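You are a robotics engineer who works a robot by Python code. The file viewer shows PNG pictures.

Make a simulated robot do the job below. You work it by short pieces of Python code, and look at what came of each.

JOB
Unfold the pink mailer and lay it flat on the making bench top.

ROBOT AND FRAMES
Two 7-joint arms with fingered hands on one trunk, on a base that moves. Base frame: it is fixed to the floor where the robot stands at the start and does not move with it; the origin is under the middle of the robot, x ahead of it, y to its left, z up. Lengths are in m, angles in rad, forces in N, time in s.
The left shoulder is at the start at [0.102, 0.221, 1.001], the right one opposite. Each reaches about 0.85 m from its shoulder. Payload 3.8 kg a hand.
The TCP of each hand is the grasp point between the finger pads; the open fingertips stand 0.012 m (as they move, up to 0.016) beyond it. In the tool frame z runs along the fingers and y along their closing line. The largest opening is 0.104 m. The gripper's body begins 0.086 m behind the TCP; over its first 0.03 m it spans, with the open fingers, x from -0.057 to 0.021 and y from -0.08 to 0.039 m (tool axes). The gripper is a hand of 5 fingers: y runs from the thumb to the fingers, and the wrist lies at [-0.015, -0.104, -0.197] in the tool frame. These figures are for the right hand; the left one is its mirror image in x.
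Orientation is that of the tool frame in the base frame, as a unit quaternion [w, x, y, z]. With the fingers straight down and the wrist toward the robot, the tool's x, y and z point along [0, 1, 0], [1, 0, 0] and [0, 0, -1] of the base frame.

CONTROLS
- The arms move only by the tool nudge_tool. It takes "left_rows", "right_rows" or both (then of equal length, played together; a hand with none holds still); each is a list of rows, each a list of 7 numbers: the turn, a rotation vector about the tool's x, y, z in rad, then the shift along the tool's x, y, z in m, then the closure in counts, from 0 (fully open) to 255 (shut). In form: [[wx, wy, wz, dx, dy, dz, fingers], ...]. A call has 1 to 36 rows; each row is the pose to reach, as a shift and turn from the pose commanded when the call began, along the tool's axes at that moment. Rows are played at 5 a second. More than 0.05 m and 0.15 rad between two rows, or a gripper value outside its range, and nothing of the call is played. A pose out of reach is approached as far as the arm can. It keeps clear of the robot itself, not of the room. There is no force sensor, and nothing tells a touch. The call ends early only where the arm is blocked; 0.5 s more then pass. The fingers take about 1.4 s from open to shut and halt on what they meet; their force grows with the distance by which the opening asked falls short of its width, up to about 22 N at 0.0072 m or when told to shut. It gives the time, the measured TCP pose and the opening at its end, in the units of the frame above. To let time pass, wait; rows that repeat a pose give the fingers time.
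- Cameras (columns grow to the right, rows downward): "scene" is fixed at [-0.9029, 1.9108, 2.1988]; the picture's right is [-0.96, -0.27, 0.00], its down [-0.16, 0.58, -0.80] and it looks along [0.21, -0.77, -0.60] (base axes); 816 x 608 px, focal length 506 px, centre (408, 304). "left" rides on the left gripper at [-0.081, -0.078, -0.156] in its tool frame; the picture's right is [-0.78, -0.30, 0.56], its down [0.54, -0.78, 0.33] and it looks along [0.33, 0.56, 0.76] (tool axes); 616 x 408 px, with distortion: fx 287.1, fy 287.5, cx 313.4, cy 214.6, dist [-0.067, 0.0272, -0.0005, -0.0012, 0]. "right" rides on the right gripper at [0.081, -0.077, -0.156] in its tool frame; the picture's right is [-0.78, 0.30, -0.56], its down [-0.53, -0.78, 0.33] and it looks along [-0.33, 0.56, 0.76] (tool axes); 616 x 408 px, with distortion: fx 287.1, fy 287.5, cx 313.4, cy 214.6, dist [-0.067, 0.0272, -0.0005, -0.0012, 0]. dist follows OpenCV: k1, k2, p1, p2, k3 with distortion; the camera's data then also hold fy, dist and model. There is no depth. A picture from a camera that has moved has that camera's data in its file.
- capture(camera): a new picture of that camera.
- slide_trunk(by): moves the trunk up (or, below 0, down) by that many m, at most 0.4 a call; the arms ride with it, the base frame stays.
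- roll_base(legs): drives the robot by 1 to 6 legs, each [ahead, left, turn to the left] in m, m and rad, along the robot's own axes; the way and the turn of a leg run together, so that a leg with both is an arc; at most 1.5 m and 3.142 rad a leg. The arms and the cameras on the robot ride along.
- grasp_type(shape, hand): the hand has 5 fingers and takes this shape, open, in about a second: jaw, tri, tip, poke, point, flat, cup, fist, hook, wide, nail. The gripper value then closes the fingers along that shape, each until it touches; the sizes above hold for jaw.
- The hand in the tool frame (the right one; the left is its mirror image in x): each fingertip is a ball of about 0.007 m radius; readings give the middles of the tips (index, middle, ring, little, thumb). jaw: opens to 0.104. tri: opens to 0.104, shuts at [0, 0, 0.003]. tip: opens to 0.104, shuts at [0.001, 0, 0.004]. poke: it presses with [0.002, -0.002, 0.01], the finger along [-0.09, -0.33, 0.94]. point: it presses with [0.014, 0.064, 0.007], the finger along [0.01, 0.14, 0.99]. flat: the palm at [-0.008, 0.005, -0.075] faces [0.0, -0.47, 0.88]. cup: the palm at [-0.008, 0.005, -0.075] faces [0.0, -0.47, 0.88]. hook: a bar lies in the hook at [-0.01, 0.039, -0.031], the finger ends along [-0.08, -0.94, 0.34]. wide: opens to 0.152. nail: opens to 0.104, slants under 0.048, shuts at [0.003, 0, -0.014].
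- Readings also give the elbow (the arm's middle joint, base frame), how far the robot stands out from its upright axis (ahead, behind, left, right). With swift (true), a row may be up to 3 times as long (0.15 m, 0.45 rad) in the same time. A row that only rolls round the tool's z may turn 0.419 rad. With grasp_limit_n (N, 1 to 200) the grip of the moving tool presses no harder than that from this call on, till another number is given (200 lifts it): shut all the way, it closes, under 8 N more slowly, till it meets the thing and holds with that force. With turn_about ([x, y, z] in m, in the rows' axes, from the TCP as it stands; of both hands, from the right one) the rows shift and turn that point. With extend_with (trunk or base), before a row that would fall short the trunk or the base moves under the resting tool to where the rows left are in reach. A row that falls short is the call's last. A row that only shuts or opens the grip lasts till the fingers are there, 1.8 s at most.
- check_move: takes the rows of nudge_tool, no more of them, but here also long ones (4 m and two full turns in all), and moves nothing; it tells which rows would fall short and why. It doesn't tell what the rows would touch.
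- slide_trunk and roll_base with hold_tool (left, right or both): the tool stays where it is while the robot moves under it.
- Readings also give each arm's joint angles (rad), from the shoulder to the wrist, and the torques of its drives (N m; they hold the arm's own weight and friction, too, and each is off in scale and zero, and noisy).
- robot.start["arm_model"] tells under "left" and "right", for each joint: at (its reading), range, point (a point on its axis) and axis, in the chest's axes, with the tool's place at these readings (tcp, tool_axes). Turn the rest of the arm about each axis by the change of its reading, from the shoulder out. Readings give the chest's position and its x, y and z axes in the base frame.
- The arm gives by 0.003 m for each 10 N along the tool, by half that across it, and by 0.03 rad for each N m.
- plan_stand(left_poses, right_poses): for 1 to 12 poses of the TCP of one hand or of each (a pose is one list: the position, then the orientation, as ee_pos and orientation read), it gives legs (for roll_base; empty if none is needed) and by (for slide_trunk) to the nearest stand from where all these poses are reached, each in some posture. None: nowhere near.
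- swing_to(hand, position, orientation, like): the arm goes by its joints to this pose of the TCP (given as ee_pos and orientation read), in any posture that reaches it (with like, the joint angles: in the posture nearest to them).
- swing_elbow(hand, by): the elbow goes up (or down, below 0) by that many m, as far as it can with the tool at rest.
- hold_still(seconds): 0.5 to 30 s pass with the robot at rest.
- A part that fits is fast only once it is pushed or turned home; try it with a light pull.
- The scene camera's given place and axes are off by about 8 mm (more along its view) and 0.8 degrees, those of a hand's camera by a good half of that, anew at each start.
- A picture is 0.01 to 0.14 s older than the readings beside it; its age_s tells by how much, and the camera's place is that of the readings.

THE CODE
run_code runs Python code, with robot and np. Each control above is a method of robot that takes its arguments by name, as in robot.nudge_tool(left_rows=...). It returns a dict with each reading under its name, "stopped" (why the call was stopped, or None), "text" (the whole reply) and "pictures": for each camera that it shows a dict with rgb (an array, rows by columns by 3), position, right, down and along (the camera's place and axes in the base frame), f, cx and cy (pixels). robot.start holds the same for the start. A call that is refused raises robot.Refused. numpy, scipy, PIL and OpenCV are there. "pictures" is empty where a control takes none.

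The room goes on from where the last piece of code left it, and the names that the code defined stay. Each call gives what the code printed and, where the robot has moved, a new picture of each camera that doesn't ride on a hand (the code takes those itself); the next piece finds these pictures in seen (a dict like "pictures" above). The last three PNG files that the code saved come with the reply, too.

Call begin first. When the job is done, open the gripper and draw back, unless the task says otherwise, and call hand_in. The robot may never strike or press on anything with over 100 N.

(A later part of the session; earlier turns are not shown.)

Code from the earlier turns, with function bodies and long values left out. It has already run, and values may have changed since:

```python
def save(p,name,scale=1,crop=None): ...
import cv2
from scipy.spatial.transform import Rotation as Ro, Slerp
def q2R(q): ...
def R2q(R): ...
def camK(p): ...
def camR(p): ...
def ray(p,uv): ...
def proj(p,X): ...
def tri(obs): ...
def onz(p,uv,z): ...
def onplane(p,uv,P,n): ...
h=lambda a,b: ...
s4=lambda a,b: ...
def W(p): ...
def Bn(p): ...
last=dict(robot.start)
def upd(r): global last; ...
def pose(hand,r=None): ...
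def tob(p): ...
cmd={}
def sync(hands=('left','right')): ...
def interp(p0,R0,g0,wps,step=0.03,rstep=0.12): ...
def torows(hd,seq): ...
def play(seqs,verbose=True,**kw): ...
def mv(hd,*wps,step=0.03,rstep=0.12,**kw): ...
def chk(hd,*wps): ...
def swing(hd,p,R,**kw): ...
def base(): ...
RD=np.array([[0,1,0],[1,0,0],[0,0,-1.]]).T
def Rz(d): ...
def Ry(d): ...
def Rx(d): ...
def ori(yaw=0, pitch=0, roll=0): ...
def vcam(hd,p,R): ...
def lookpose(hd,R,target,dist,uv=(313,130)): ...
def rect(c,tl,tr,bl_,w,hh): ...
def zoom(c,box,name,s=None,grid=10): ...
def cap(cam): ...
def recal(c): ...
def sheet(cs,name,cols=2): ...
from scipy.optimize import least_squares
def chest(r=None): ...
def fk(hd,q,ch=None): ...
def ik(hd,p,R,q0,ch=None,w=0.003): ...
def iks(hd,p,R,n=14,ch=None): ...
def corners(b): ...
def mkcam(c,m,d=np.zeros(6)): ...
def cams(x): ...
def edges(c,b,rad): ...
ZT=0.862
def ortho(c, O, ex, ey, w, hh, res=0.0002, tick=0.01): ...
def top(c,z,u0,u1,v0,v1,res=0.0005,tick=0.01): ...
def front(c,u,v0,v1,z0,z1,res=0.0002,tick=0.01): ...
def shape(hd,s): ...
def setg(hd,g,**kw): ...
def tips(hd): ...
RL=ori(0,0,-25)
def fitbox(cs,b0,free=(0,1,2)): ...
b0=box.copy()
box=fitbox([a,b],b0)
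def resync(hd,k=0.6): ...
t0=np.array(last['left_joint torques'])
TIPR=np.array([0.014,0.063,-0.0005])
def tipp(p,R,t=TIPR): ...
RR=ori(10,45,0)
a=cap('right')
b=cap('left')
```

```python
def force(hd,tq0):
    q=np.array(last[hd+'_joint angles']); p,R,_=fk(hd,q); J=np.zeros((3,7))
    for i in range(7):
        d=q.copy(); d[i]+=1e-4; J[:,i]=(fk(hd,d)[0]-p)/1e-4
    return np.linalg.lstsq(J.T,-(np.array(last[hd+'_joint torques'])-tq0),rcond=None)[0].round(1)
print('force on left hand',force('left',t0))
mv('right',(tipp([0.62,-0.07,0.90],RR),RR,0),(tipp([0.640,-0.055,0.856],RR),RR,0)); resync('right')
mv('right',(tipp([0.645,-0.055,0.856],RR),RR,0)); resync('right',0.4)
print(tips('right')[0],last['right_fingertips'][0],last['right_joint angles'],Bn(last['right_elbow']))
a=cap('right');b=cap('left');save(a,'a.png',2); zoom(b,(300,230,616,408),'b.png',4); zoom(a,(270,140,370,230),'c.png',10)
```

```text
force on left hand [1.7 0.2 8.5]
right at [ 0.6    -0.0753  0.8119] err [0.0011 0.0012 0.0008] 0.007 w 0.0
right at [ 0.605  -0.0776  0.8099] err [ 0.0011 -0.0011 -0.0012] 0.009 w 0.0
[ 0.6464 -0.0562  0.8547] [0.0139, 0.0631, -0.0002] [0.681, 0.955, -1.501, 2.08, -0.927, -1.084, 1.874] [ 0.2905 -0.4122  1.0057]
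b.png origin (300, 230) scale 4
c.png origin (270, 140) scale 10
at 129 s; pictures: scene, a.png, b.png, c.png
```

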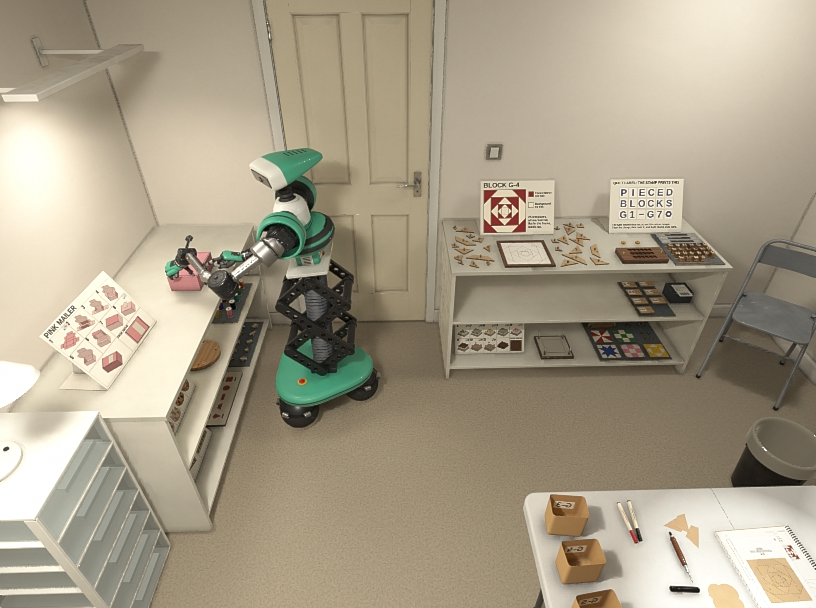

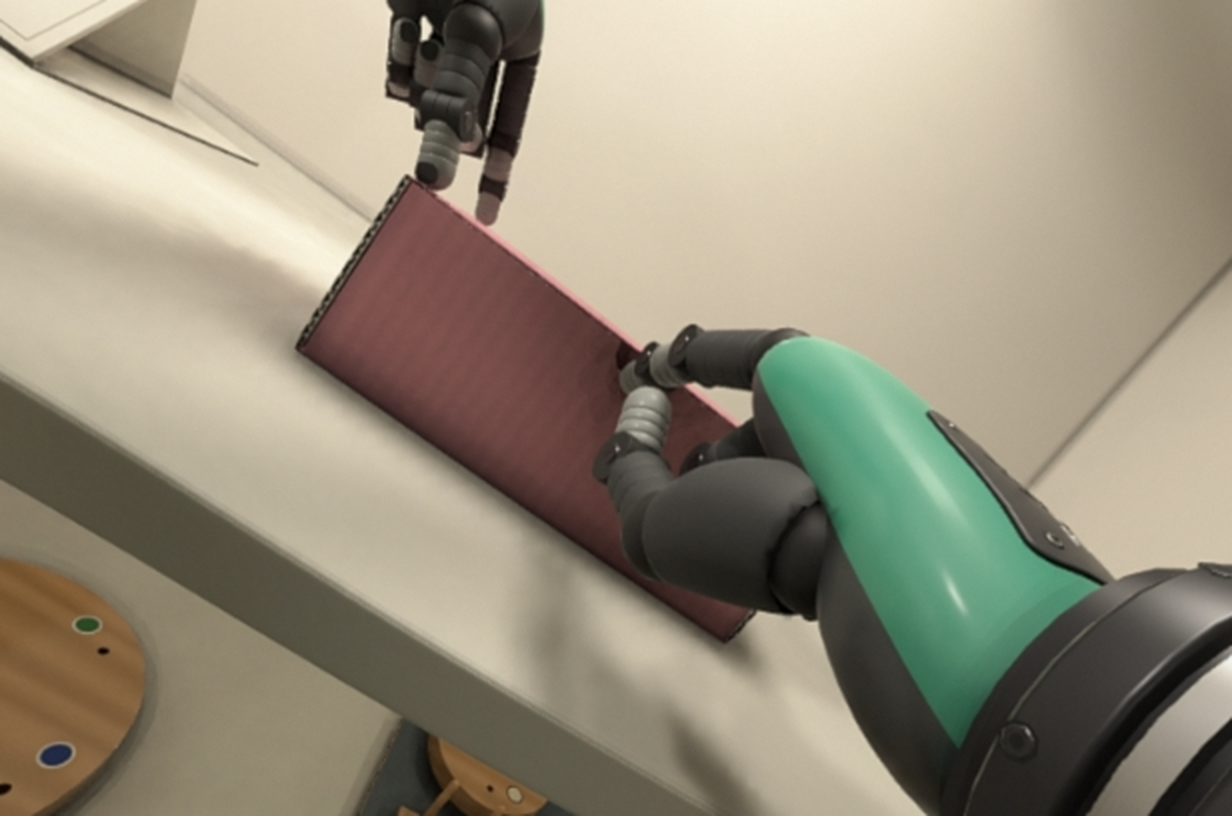

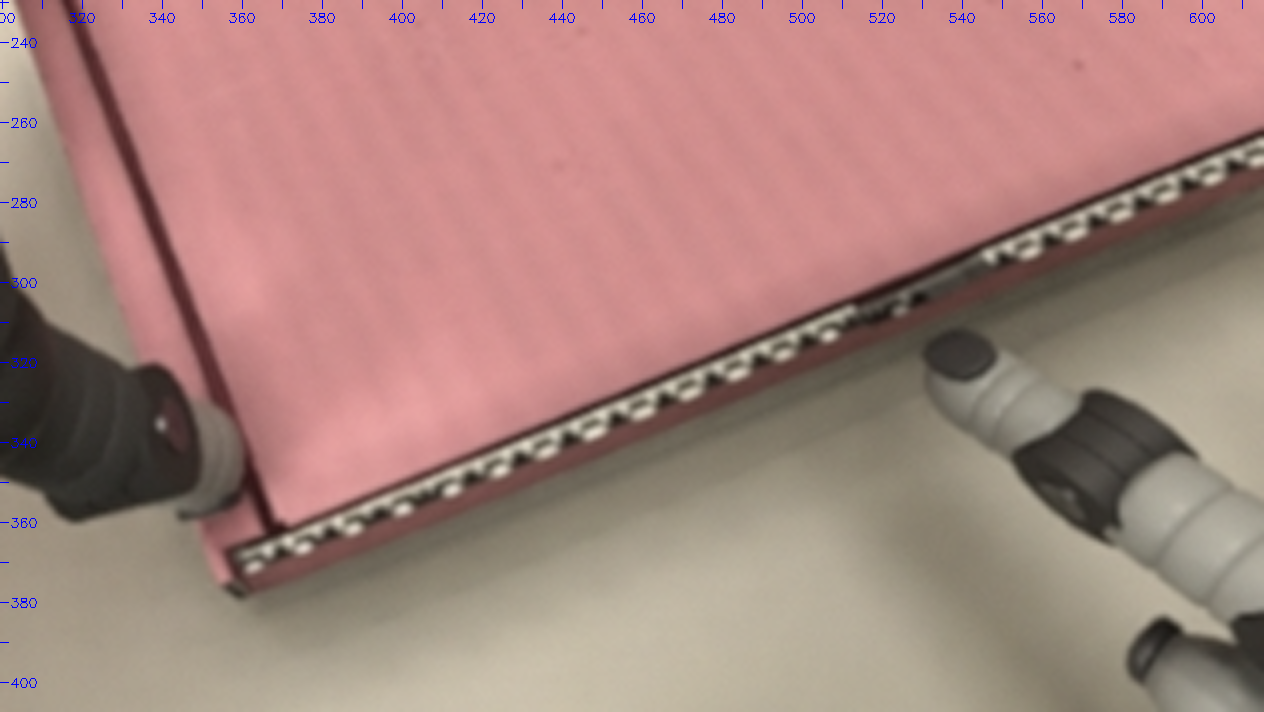

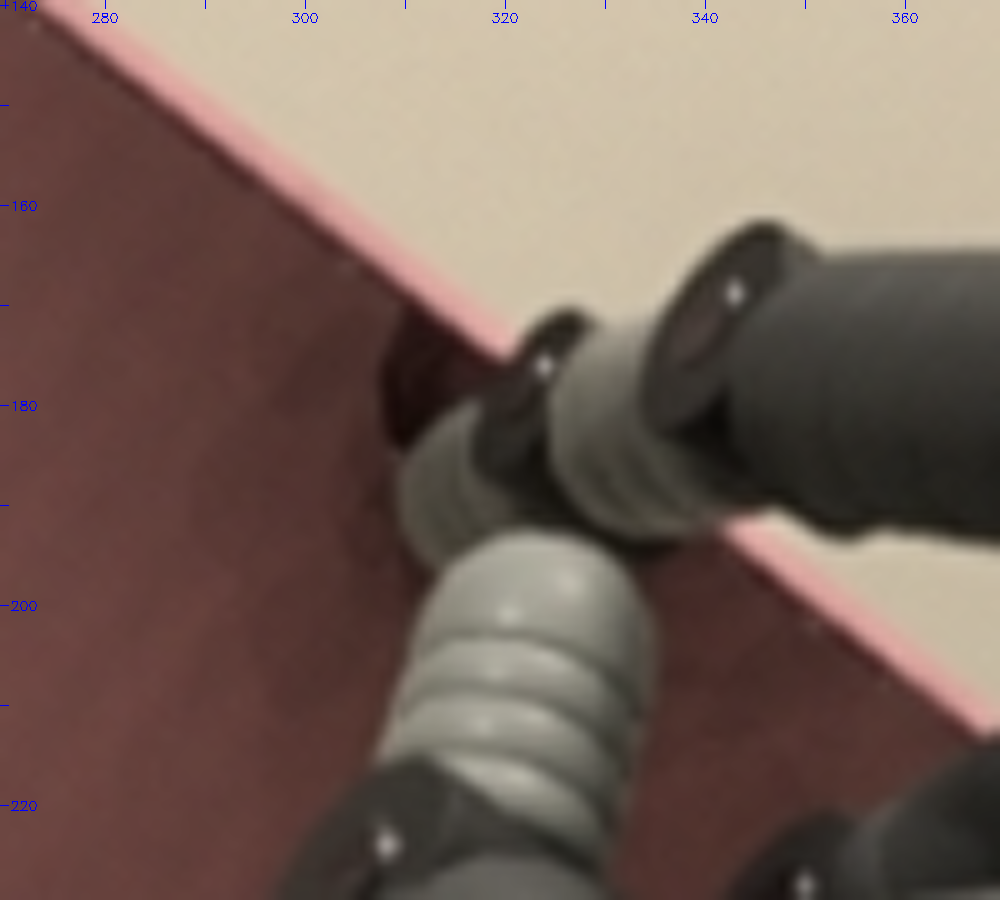

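```python
mv('left',([0.729,0.0592,0.866],RL,20),step=0.005)
ims=[]
for i,u in enumerate((0.650,0.654,0.657,0.659,0.661)):
    mv('right',(tipp([u,-0.055,0.8565],RR),RR,0,2),verbose=False)
    if i==0: tr0=np.array(last['right_joint torques'])
    print(u,tips('right')[0],last['right_fingertips'][0],force('right',tr0),force('left',t0))
    if i>0:
        b=cap('left'); ims.append(cv2.resize(b['rgb'][260:360,470:616],None,fx=4,fy=4,interpolation=cv2.INTER_CUBIC))
sheet(ims,'b.png'); a=cap('right'); zoom(a,(270,140,370,230),'c.png',10)
```

```text
left at [0.7318 0.0588 0.8739] err [ 0.0028 -0.0004  0.0079] 0.007 w 0.0914
0.65 [ 0.6508 -0.0557  0.8556] [0.0139, 0.0631, -0.0002] [0. 0. 0.] [ 1.5  1.3 13.1]
0.654 [ 0.6544 -0.056   0.8555] [0.0143, 0.0626, 0.0012] [-4.7 -1.1  1.5] [ 2.1  1.9 13.8]
0.657 [ 0.6541 -0.0556  0.8556] [0.0144, 0.061, -0.0006] [-6.3 -1.6  1.7] [ 1.8  2.1 13. ]
0.659 [ 0.6587 -0.057   0.8586] [0.0135, 0.0642, -0.0013] [-3.4 -1.6 -0.4] [ 1.2  0.8 12.2]
0.661 [ 0.66   -0.0548  0.858 ] [0.0139, 0.063, -0.0005] [-6.3 -2.1  3.4] [ 1.7  2.8 13. ]
c.png origin (270, 140) scale 10
at 137 s; pictures: scene, b.png, c.png
```

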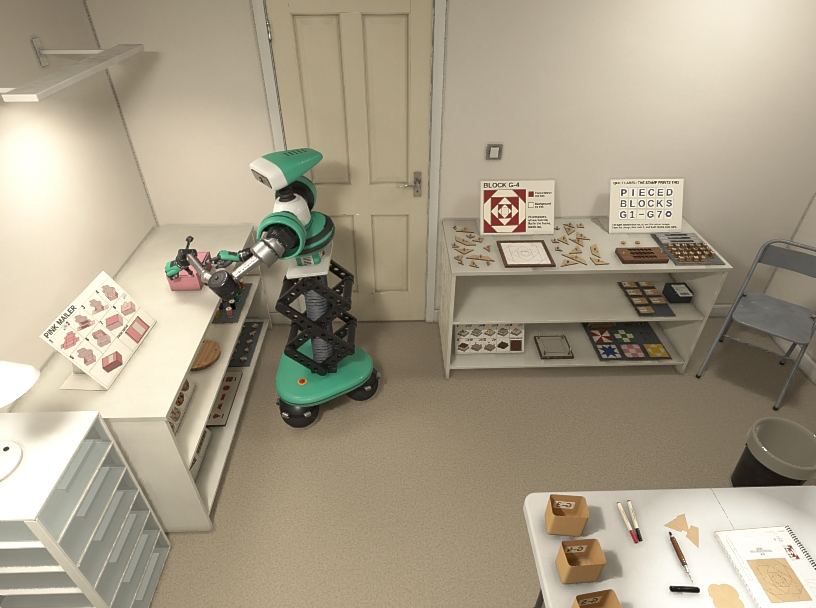

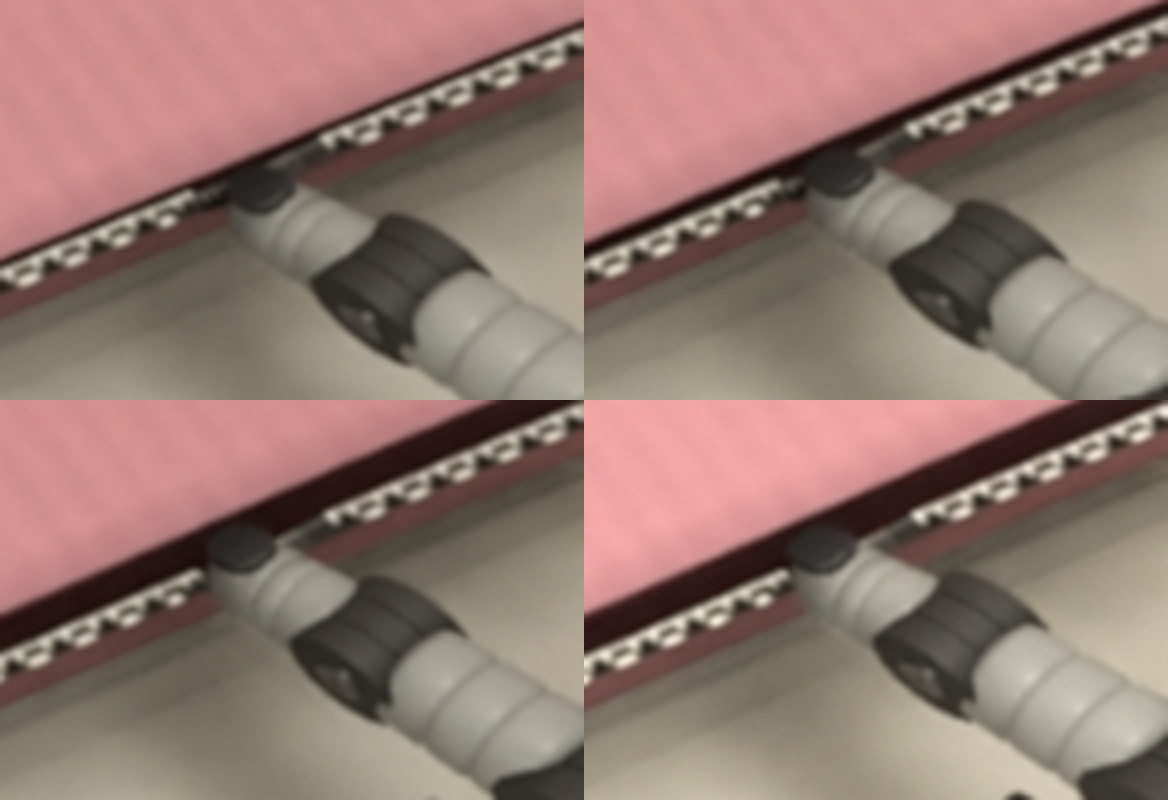

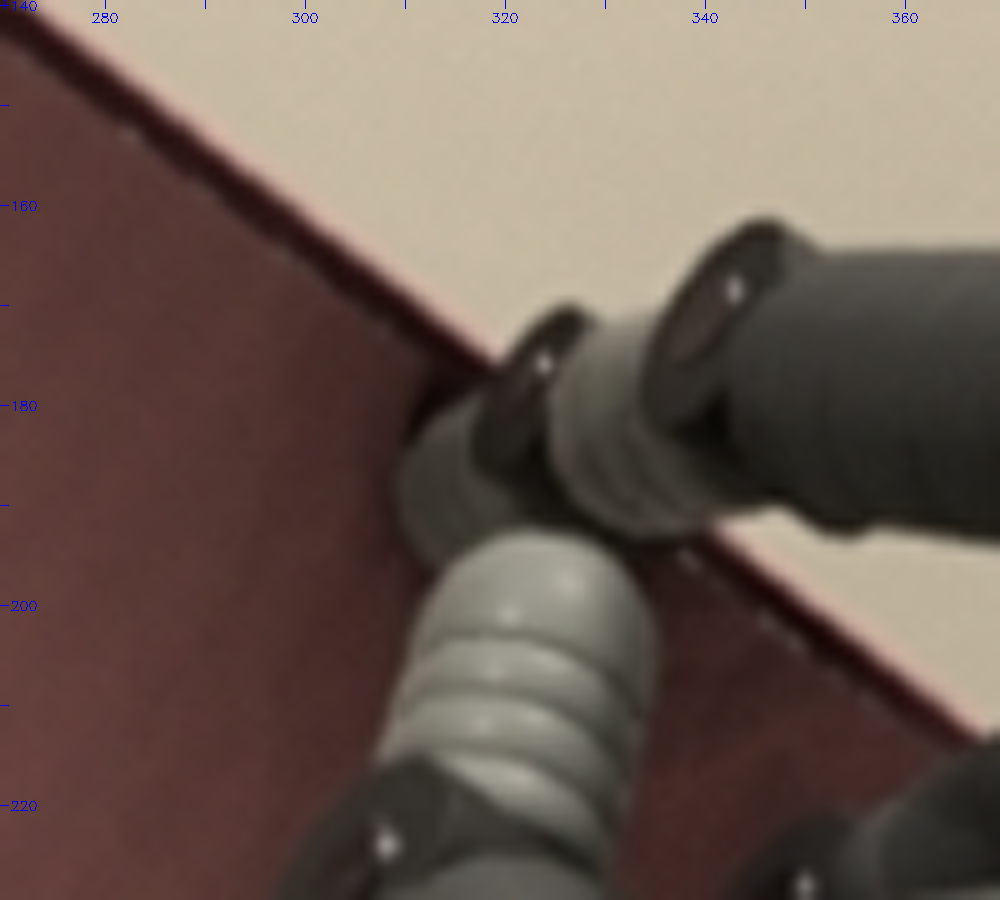

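```python
ims=[]
for u,z in ((0.6615,0.860),(0.662,0.865),(0.6625,0.871)):
    mv('right',(tipp([u,-0.055,z],RR),RR,0,3),verbose=False)
    print(u,z,tips('right')[0],last['right_fingertips'][0],force('right',tr0),force('left',t0))
    ims+= [cap('left'),cap('right')]
sheet(ims,'b.png')
```

```text
0.6615 0.86 [ 0.6604 -0.0555  0.8591] [0.0131, 0.0616, 0.0006] [-3.9 -1.8  0.5] [ 1.6  1.7 11.8]
0.662 0.865 [ 0.6602 -0.0531  0.8654] [0.0147, 0.0631, -0.0011] [-0.9  0.7 -0.5] [ 0.9  1.2 12. ]
0.6625 0.871 [ 0.662  -0.0539  0.8689] [0.0143, 0.0626, -0.0001] [-1.1  0.3 -0.4] [ 1.7  2.5 12.7]
at 144 s; pictures: scene, b.png
```

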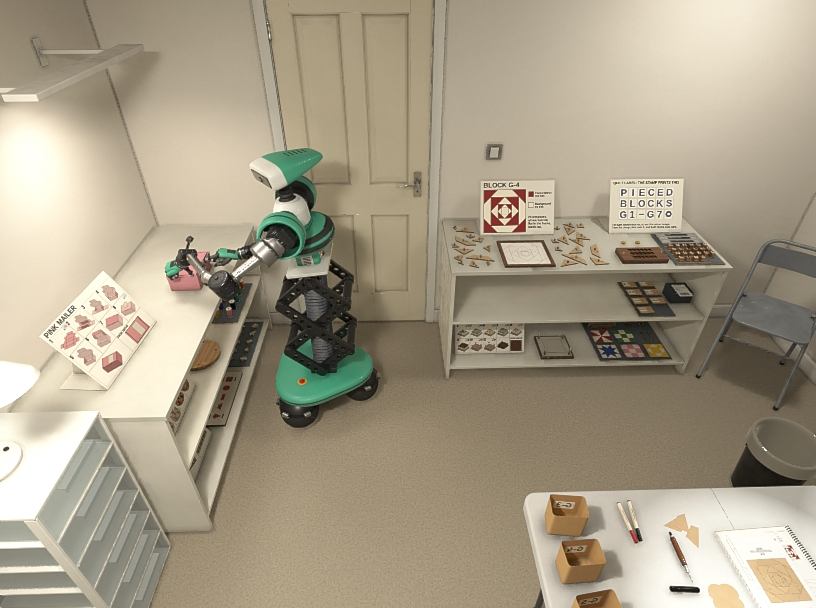

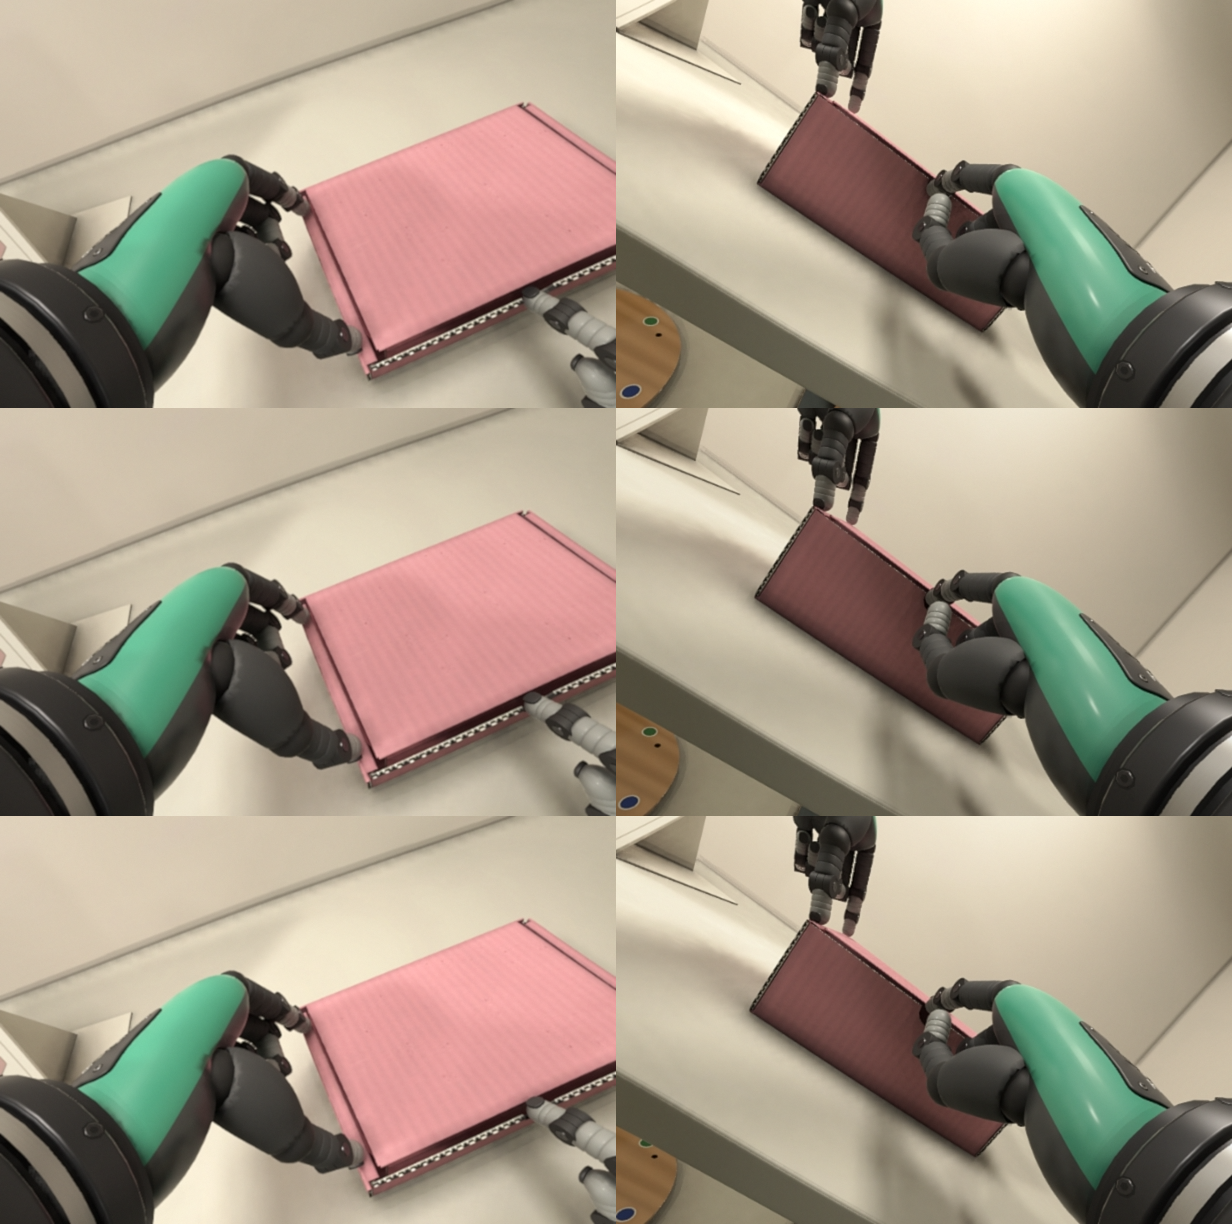

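```python
mv('right',(tipp([0.645,-0.055,0.88],RR),RR,0),([0.62,-0.16,0.93],ori(25,15,0),0))
a=cap('right'); 
mv('right',([0.80,-0.20,0.95],ori(70,-5,0),0)); a2=cap('right'); b=cap('left')
save(a,'a.png',2); save(a2,'b.png',2); sheet([top(b,ZT,0.64,0.82,-0.19,0.08,0.00025),top(a2,ZT,0.64,0.82,-0.19,0.08,0.00025)],'c.png',1)
```

```text
right at [ 0.6201 -0.1603  0.929 ] err [ 0.0001 -0.0003 -0.001 ] 0.008 w 0.0001
right at [ 0.7986 -0.2012  0.9503] err [-0.0014 -0.0012  0.0003] 0.01 w 0.0001
at 151 s; pictures: scene, a.png, b.png, c.png
```

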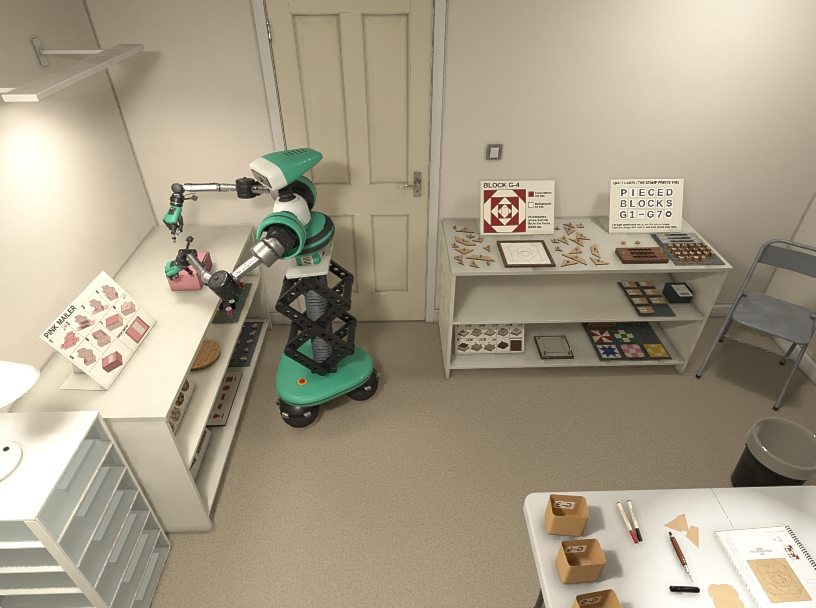

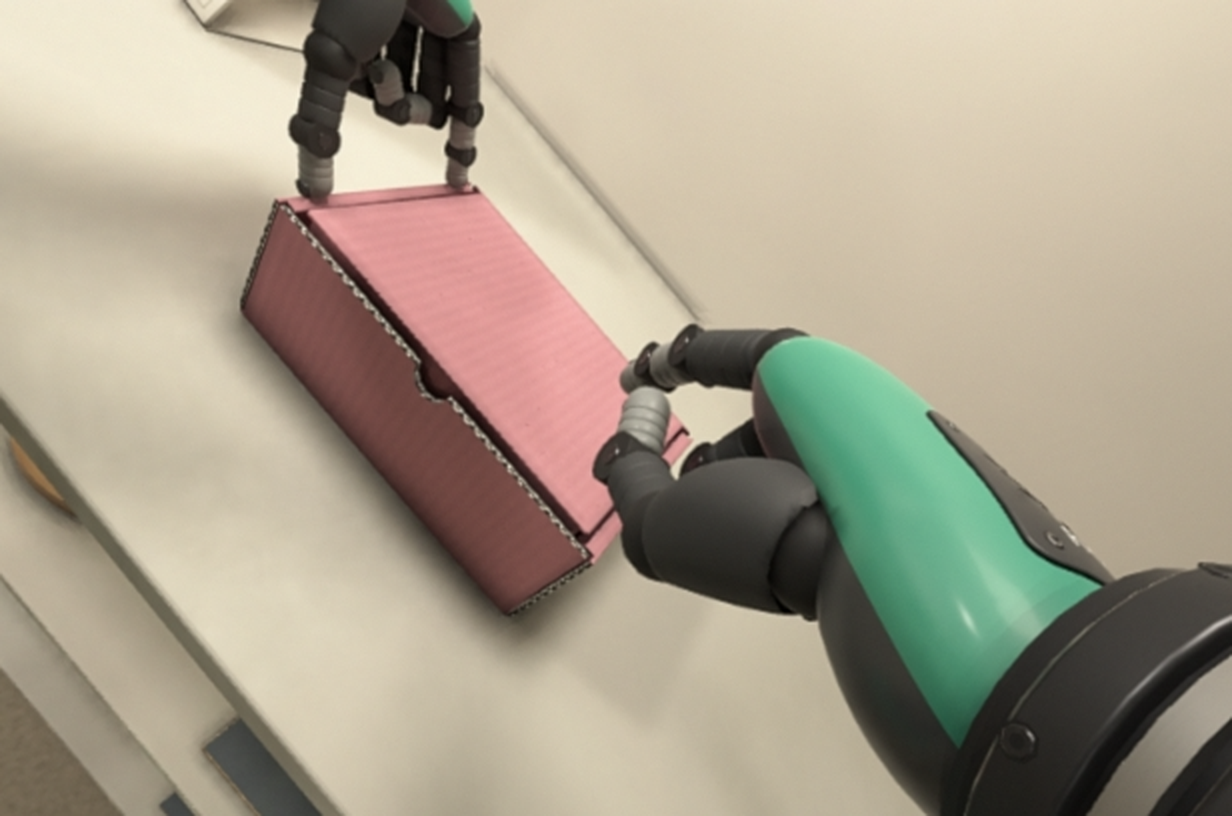

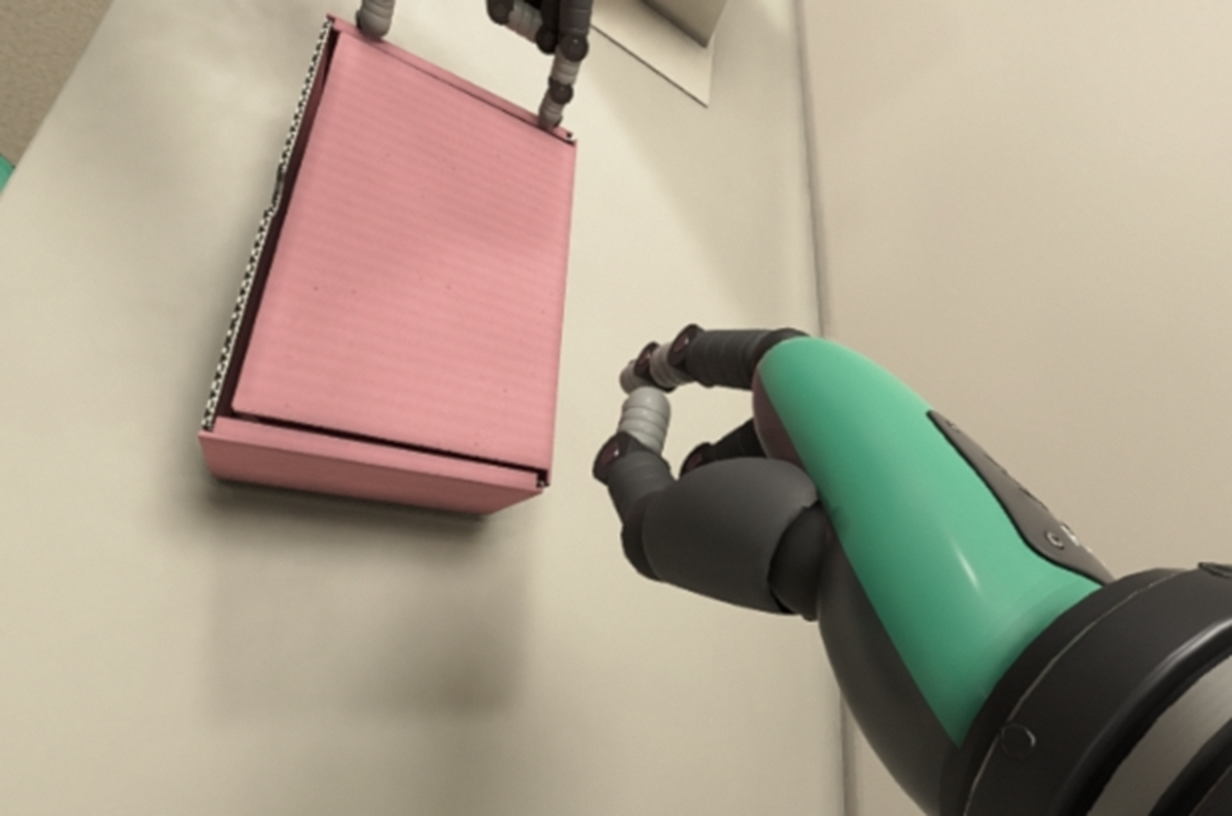

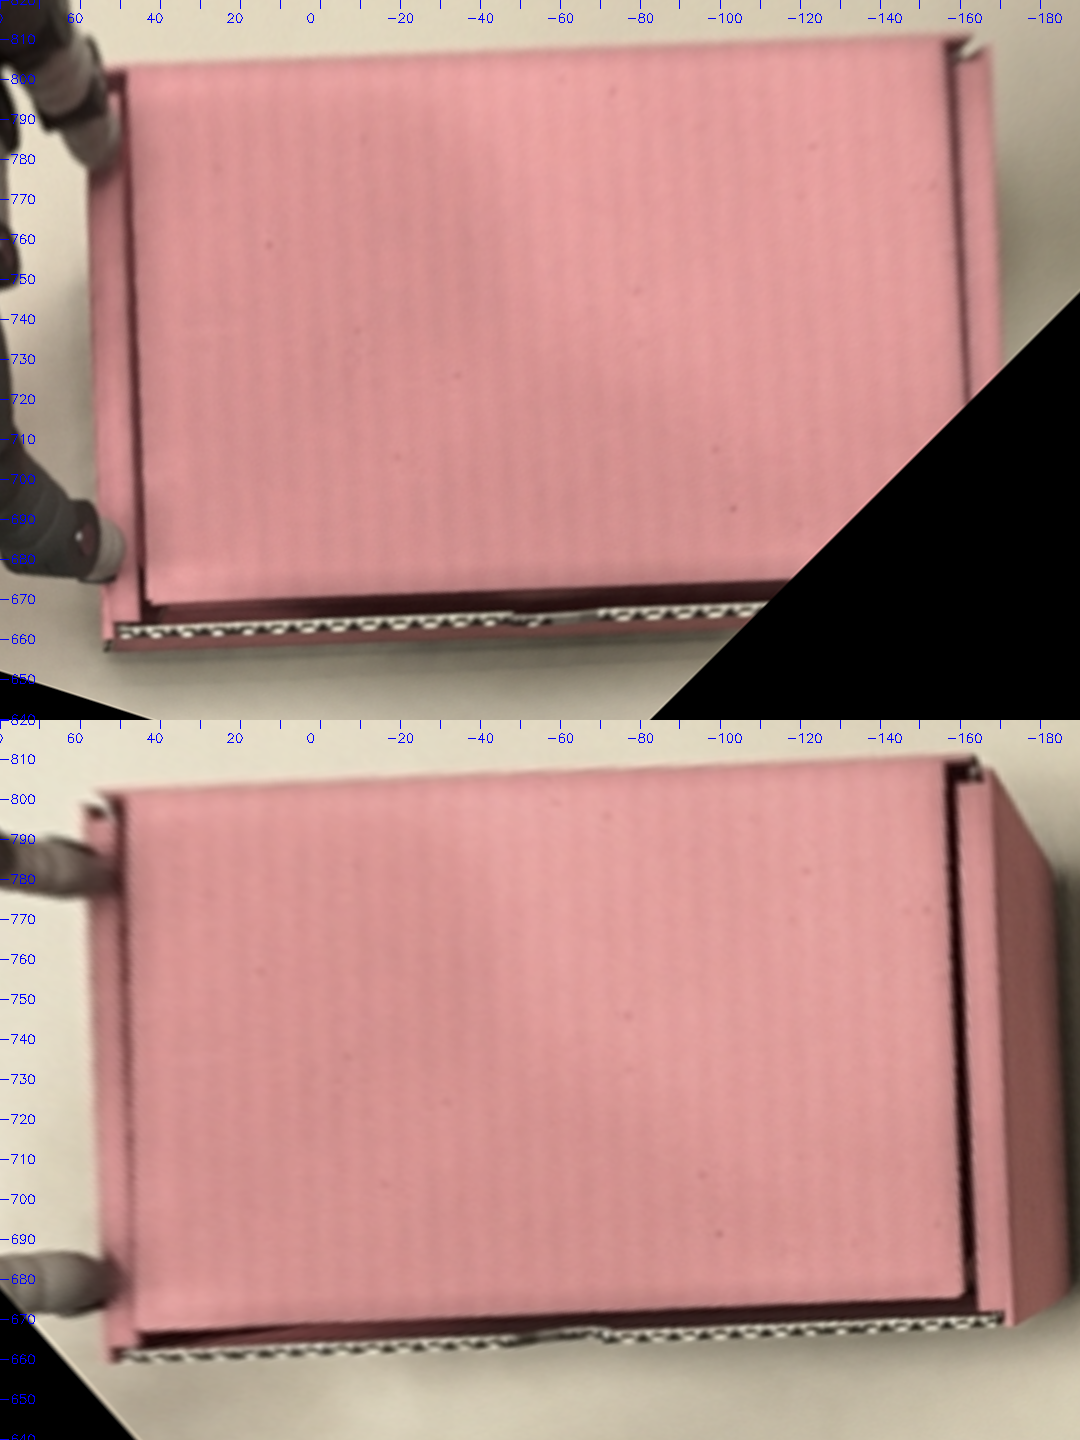

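```python
mv('left',([0.729,0.0592,0.884],RL,20),step=0.01); resync('left',0.4)
RL2=ori(2.2,0,-25)
mv('left',([0.729,0.0558,0.882],RL2,30)); resync('left',0.4); t0=np.array(last['left_joint torques']); print(tips('left')[[0,4]])
mv('left',([0.729,0.0558,0.863],RL2,30),step=0.004); print(tips('left')[[0,4]],force('left',t0))
RR=ori(10,50,0)
mv('right',([0.64,-0.16,0.95],ori(25,15,0),0),(tipp([0.62,-0.07,0.90],RR),RR,0),(tipp([0.645,-0.060,0.858],RR),RR,0)); resync('right')
mv('right',(tipp([0.655,-0.060,0.8575],RR),RR,0,2)); resync('right',0.4); tr0=np.array(last['right_joint torques'])
ims=[]
for u,z in ((0.663,0.8575),(0.6655,0.858),(0.6675,0.863),(0.6695,0.869)):
    mv('right',(tipp([u,-0.060,z],RR),RR,0,3),verbose=False)
    print(u,z,tips('right')[0],last['right_fingertips'][0],force('right',tr0),force('left',t0))
    ims+= [cap('left'),cap('right')]
sheet(ims,'b.png')
```

```text
left at [0.7305 0.0586 0.8832] err [ 0.0015 -0.0006 -0.0008] 0.001 w 0.0936
left at [0.7289 0.0552 0.8815] err [-0.0001 -0.0006 -0.0005] 0.001 w 0.0915
[[0.7777 0.0548 0.8773]
 [0.6763 0.0514 0.8787]]
left at [0.7307 0.0569 0.8724] err [0.0017 0.0011 0.0094] 0.009 w 0.0949
[[0.7791 0.0557 0.8684]
 [0.6773 0.0517 0.8708]] [ 2.6  1.2 15.8]
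right at [ 0.6077 -0.0795  0.808 ] err [-0.0002  0.0013 -0.0014] 0.004 w 0.0001
right at [ 0.6185 -0.0819  0.8094] err [ 0.0005 -0.0012  0.0005] 0.004 w 0.0001
0.663 0.8575 [ 0.6596 -0.061   0.8587] [0.0137, 0.063, -0.0007] [-4.7 -1.8  2.7] [ 0.9  4.4 16.1]
0.6655 0.858 [ 0.6633 -0.0603  0.8573] [0.0137, 0.0626, -0.0002] [-5.1 -2.1  1.1] [ 2.1  2.8 15. ]
0.6675 0.863 [ 0.6655 -0.0599  0.8619] [0.0138, 0.0622, 0.0001] [-2.9 -0.6 -1.4] [ 1.9  3.  15.4]
0.6695 0.869 [ 0.6682 -0.0599  0.8712] [0.0139, 0.0628, -0.0011] [-2.4 -2.1  0.5] [ 0.4  3.5 16. ]
at 166 s; pictures: scene, b.png
```

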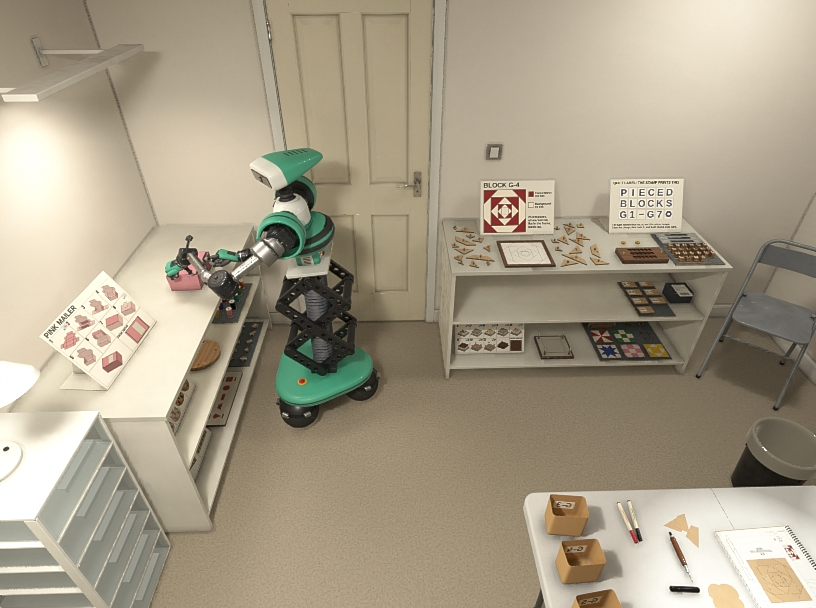

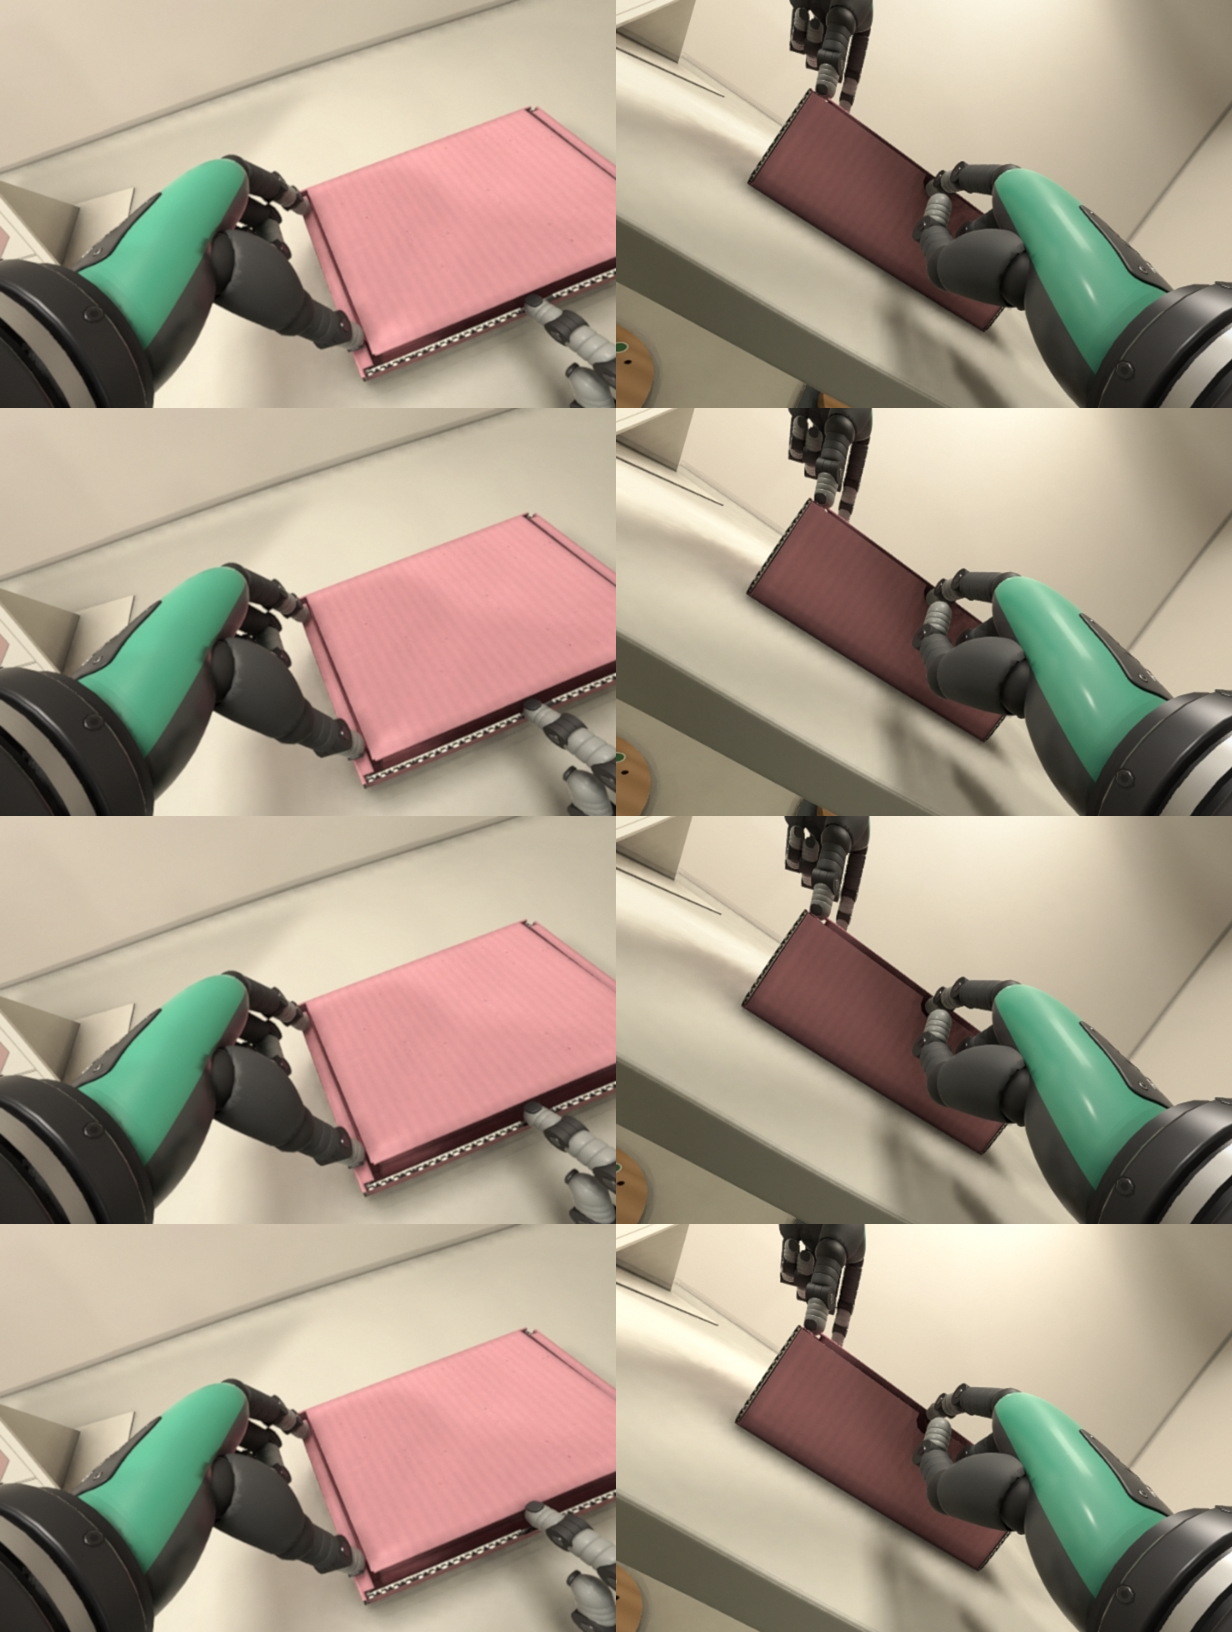

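```python
mv('right',(tipp([0.645,-0.06,0.88],RR),RR,0),([0.62,-0.16,0.93],ori(25,15,0),0))
a=cap('right'); b=cap('left')
sheet([top(b,ZT,0.64,0.82,-0.19,0.08,0.00025),front(a,0.666,-0.19,0.08,0.82,0.90,0.00025)],'c.png',1)
save(a,'a.png',2)
RS=Rz(12)@Ry(-60)@Rz(90)@RD
iks('right',tipp([0.66,-0.06,0.858],RS),RS)
r=chk('right',(tipp([0.62,-0.1,0.92],RS),RS),(tipp([0.66,-0.06,0.858],RS),RS))
```

```text
right at [ 0.617  -0.1601  0.9296] err [-0.003  -0.0001 -0.0004] 0.005 w 0.0958
   [ 0.77  1.14 -1.06  1.9  -1.25  0.29  1.08] margin 0.61 elbow [ 0.28 -0.44  1.06]
   [ 0.24  0.75 -0.31  1.9   1.44 -0.73 -1.98] margin 0.61 elbow [ 0.24 -0.38  0.95]
   [ 0.32  0.89 -0.46  1.9  -1.6   0.59  1.18] margin 0.61 elbow [ 0.25 -0.41  0.98]
every row is in reach
right fingertips at the last pose, as now bent (base frame): [[0.647, 0.141, 0.859], [0.649, 0.063, 0.907], [0.653, 0.062, 0.923], [0.654, 0.063, 0.936], [0.641, 0.102, 0.868]]
at 168 s; pictures: scene, c.png, a.png
```

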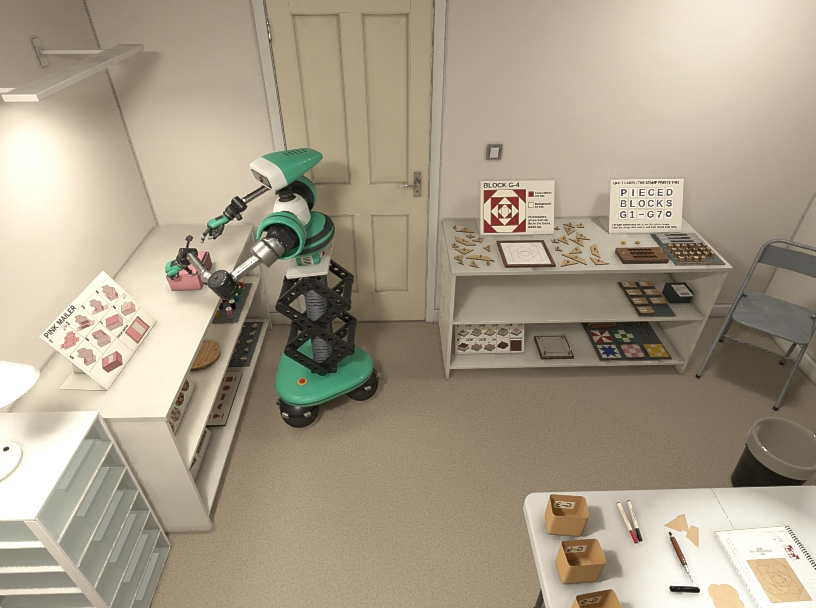

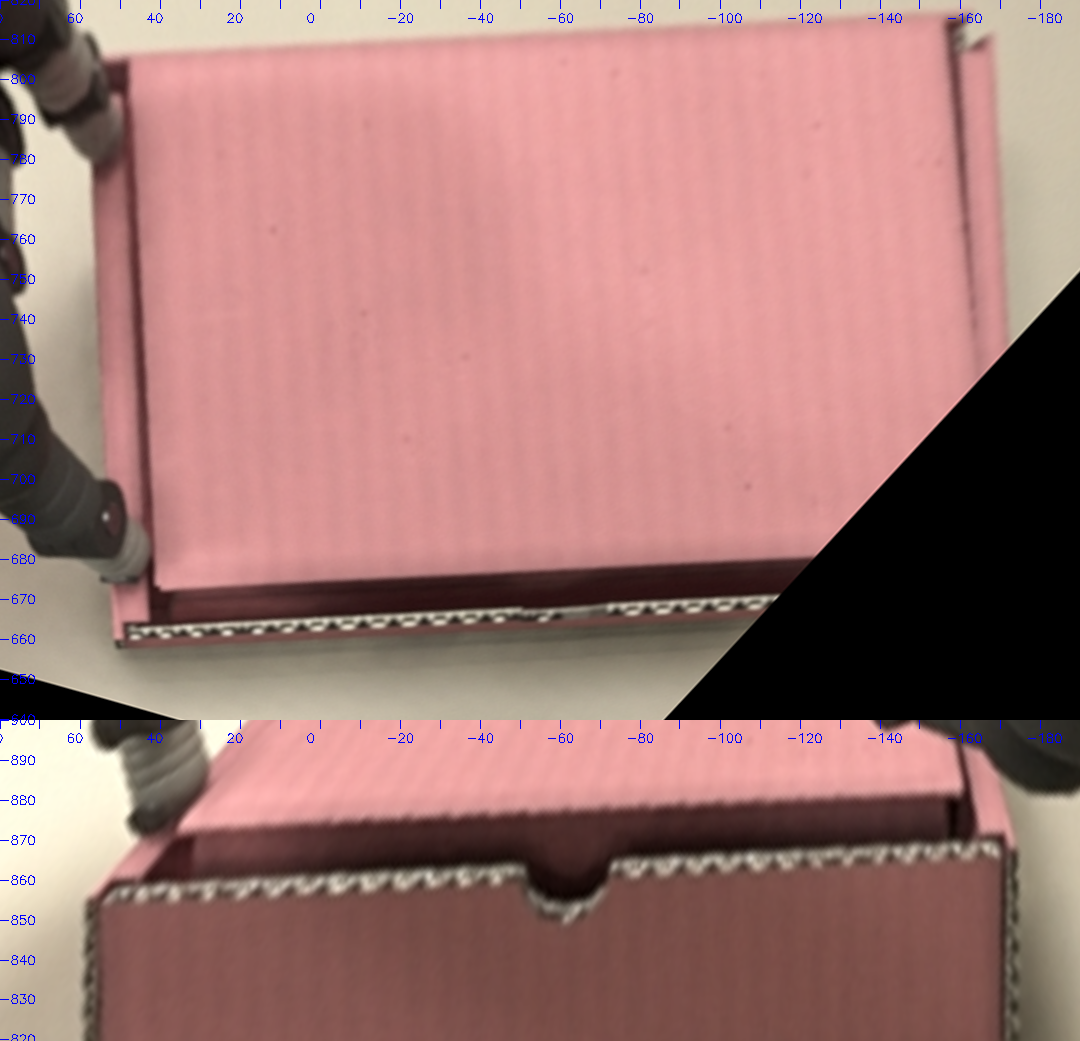

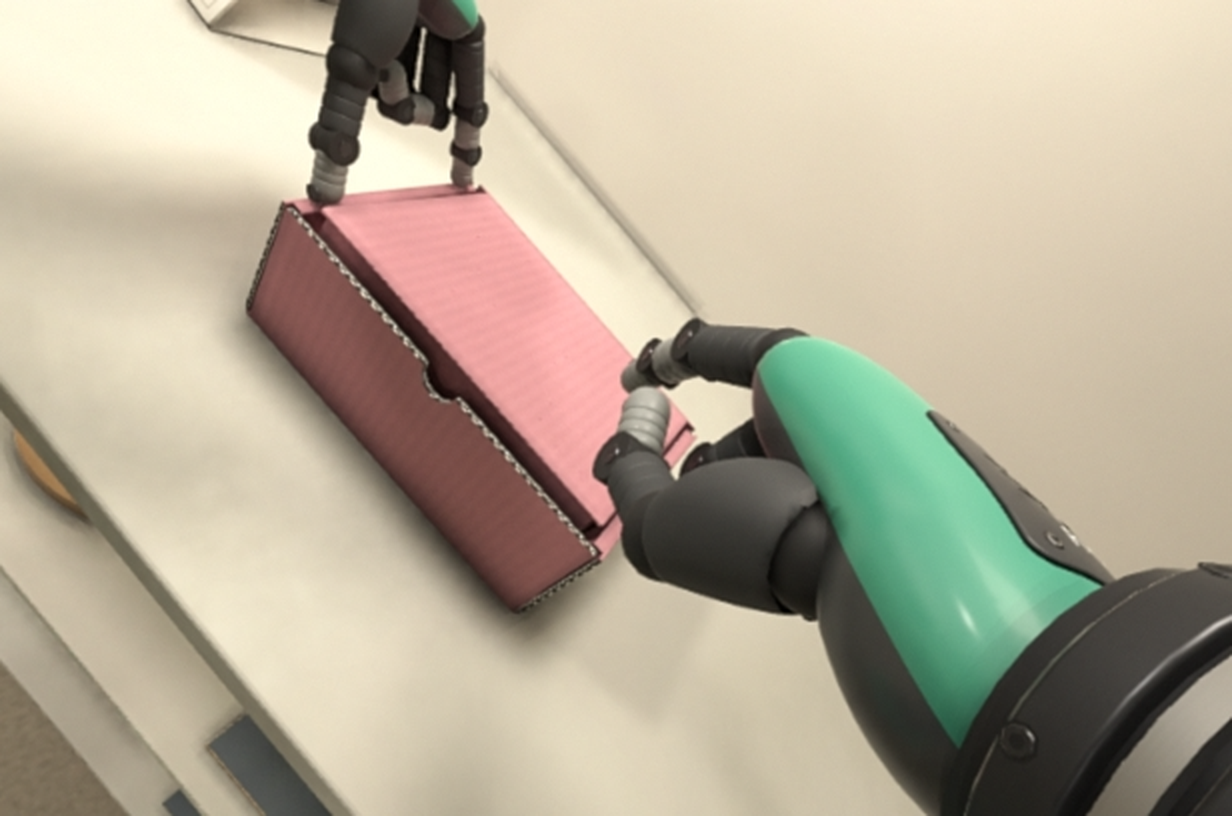

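```python
mv('left',([0.729,0.0558,0.884],RL2,30),step=0.01); resync('left',0.4)
RL3=ori(3,0,-30)
mv('left',([0.722,0.0555,0.882],RL3,15)); resync('left',0.4); t0=np.array(last['left_joint torques']); print(tips('left')[[0,4]])
mv('left',([0.722,0.0555,0.864],RL3,15),step=0.004); print(tips('left')[[0,4]],force('left',t0))
mv('right',(tipp([0.62,-0.1,0.92],RS),RS,0),(tipp([0.640,-0.061,0.860],RS),RS,0)); resync('right')
mv('right',(tipp([0.652,-0.061,0.859],RS),RS,0,2)); resync('right',0.4); tr0=np.array(last['right_joint torques'])
print(tips('right'),last['right_joint angles'],Bn(last['right_elbow']))
a=cap('right'); b=cap('left'); save(a,'a.png',2); zoom(b,(300,200,616,408),'b.png',4)
```

```text
left at [0.7303 0.0547 0.8838] err [ 0.0013 -0.0011 -0.0002] 0.003 w 0.0917
left at [0.7231 0.0577 0.881 ] err [ 0.0011  0.0022 -0.001 ] 0.005 w 0.0923
[[0.7794 0.059  0.8791]
 [0.6651 0.0535 0.879 ]]
left at [0.7212 0.0561 0.8715] err [-0.0008  0.0006  0.0075] 0.009 w 0.0913
[[0.7776 0.056  0.87  ]
 [0.6645 0.0509 0.8702]] [ 2.3  1.3 10.5]
right at [ 0.6599 -0.1219  0.872 ] err [-0.0005 -0.0009  0.0001] 0.004 w 0.0958
right at [ 0.6718 -0.1211  0.8701] err [-0.0005 -0.     -0.0008] 0.004 w 0.0958
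[[ 0.6518 -0.0626  0.8587]
 [ 0.6295 -0.1374  0.9067]
 [ 0.6328 -0.1393  0.9222]
 [ 0.6346 -0.139   0.9363]
 [ 0.6337 -0.0969  0.8685]] [1.103, 1.199, -1.484, 1.918, 2.327, -0.147, -2.414] [ 0.2983 -0.4512  1.1065]
b.png origin (300, 200) scale 4
at 177 s; pictures: scene, a.png, b.png
```

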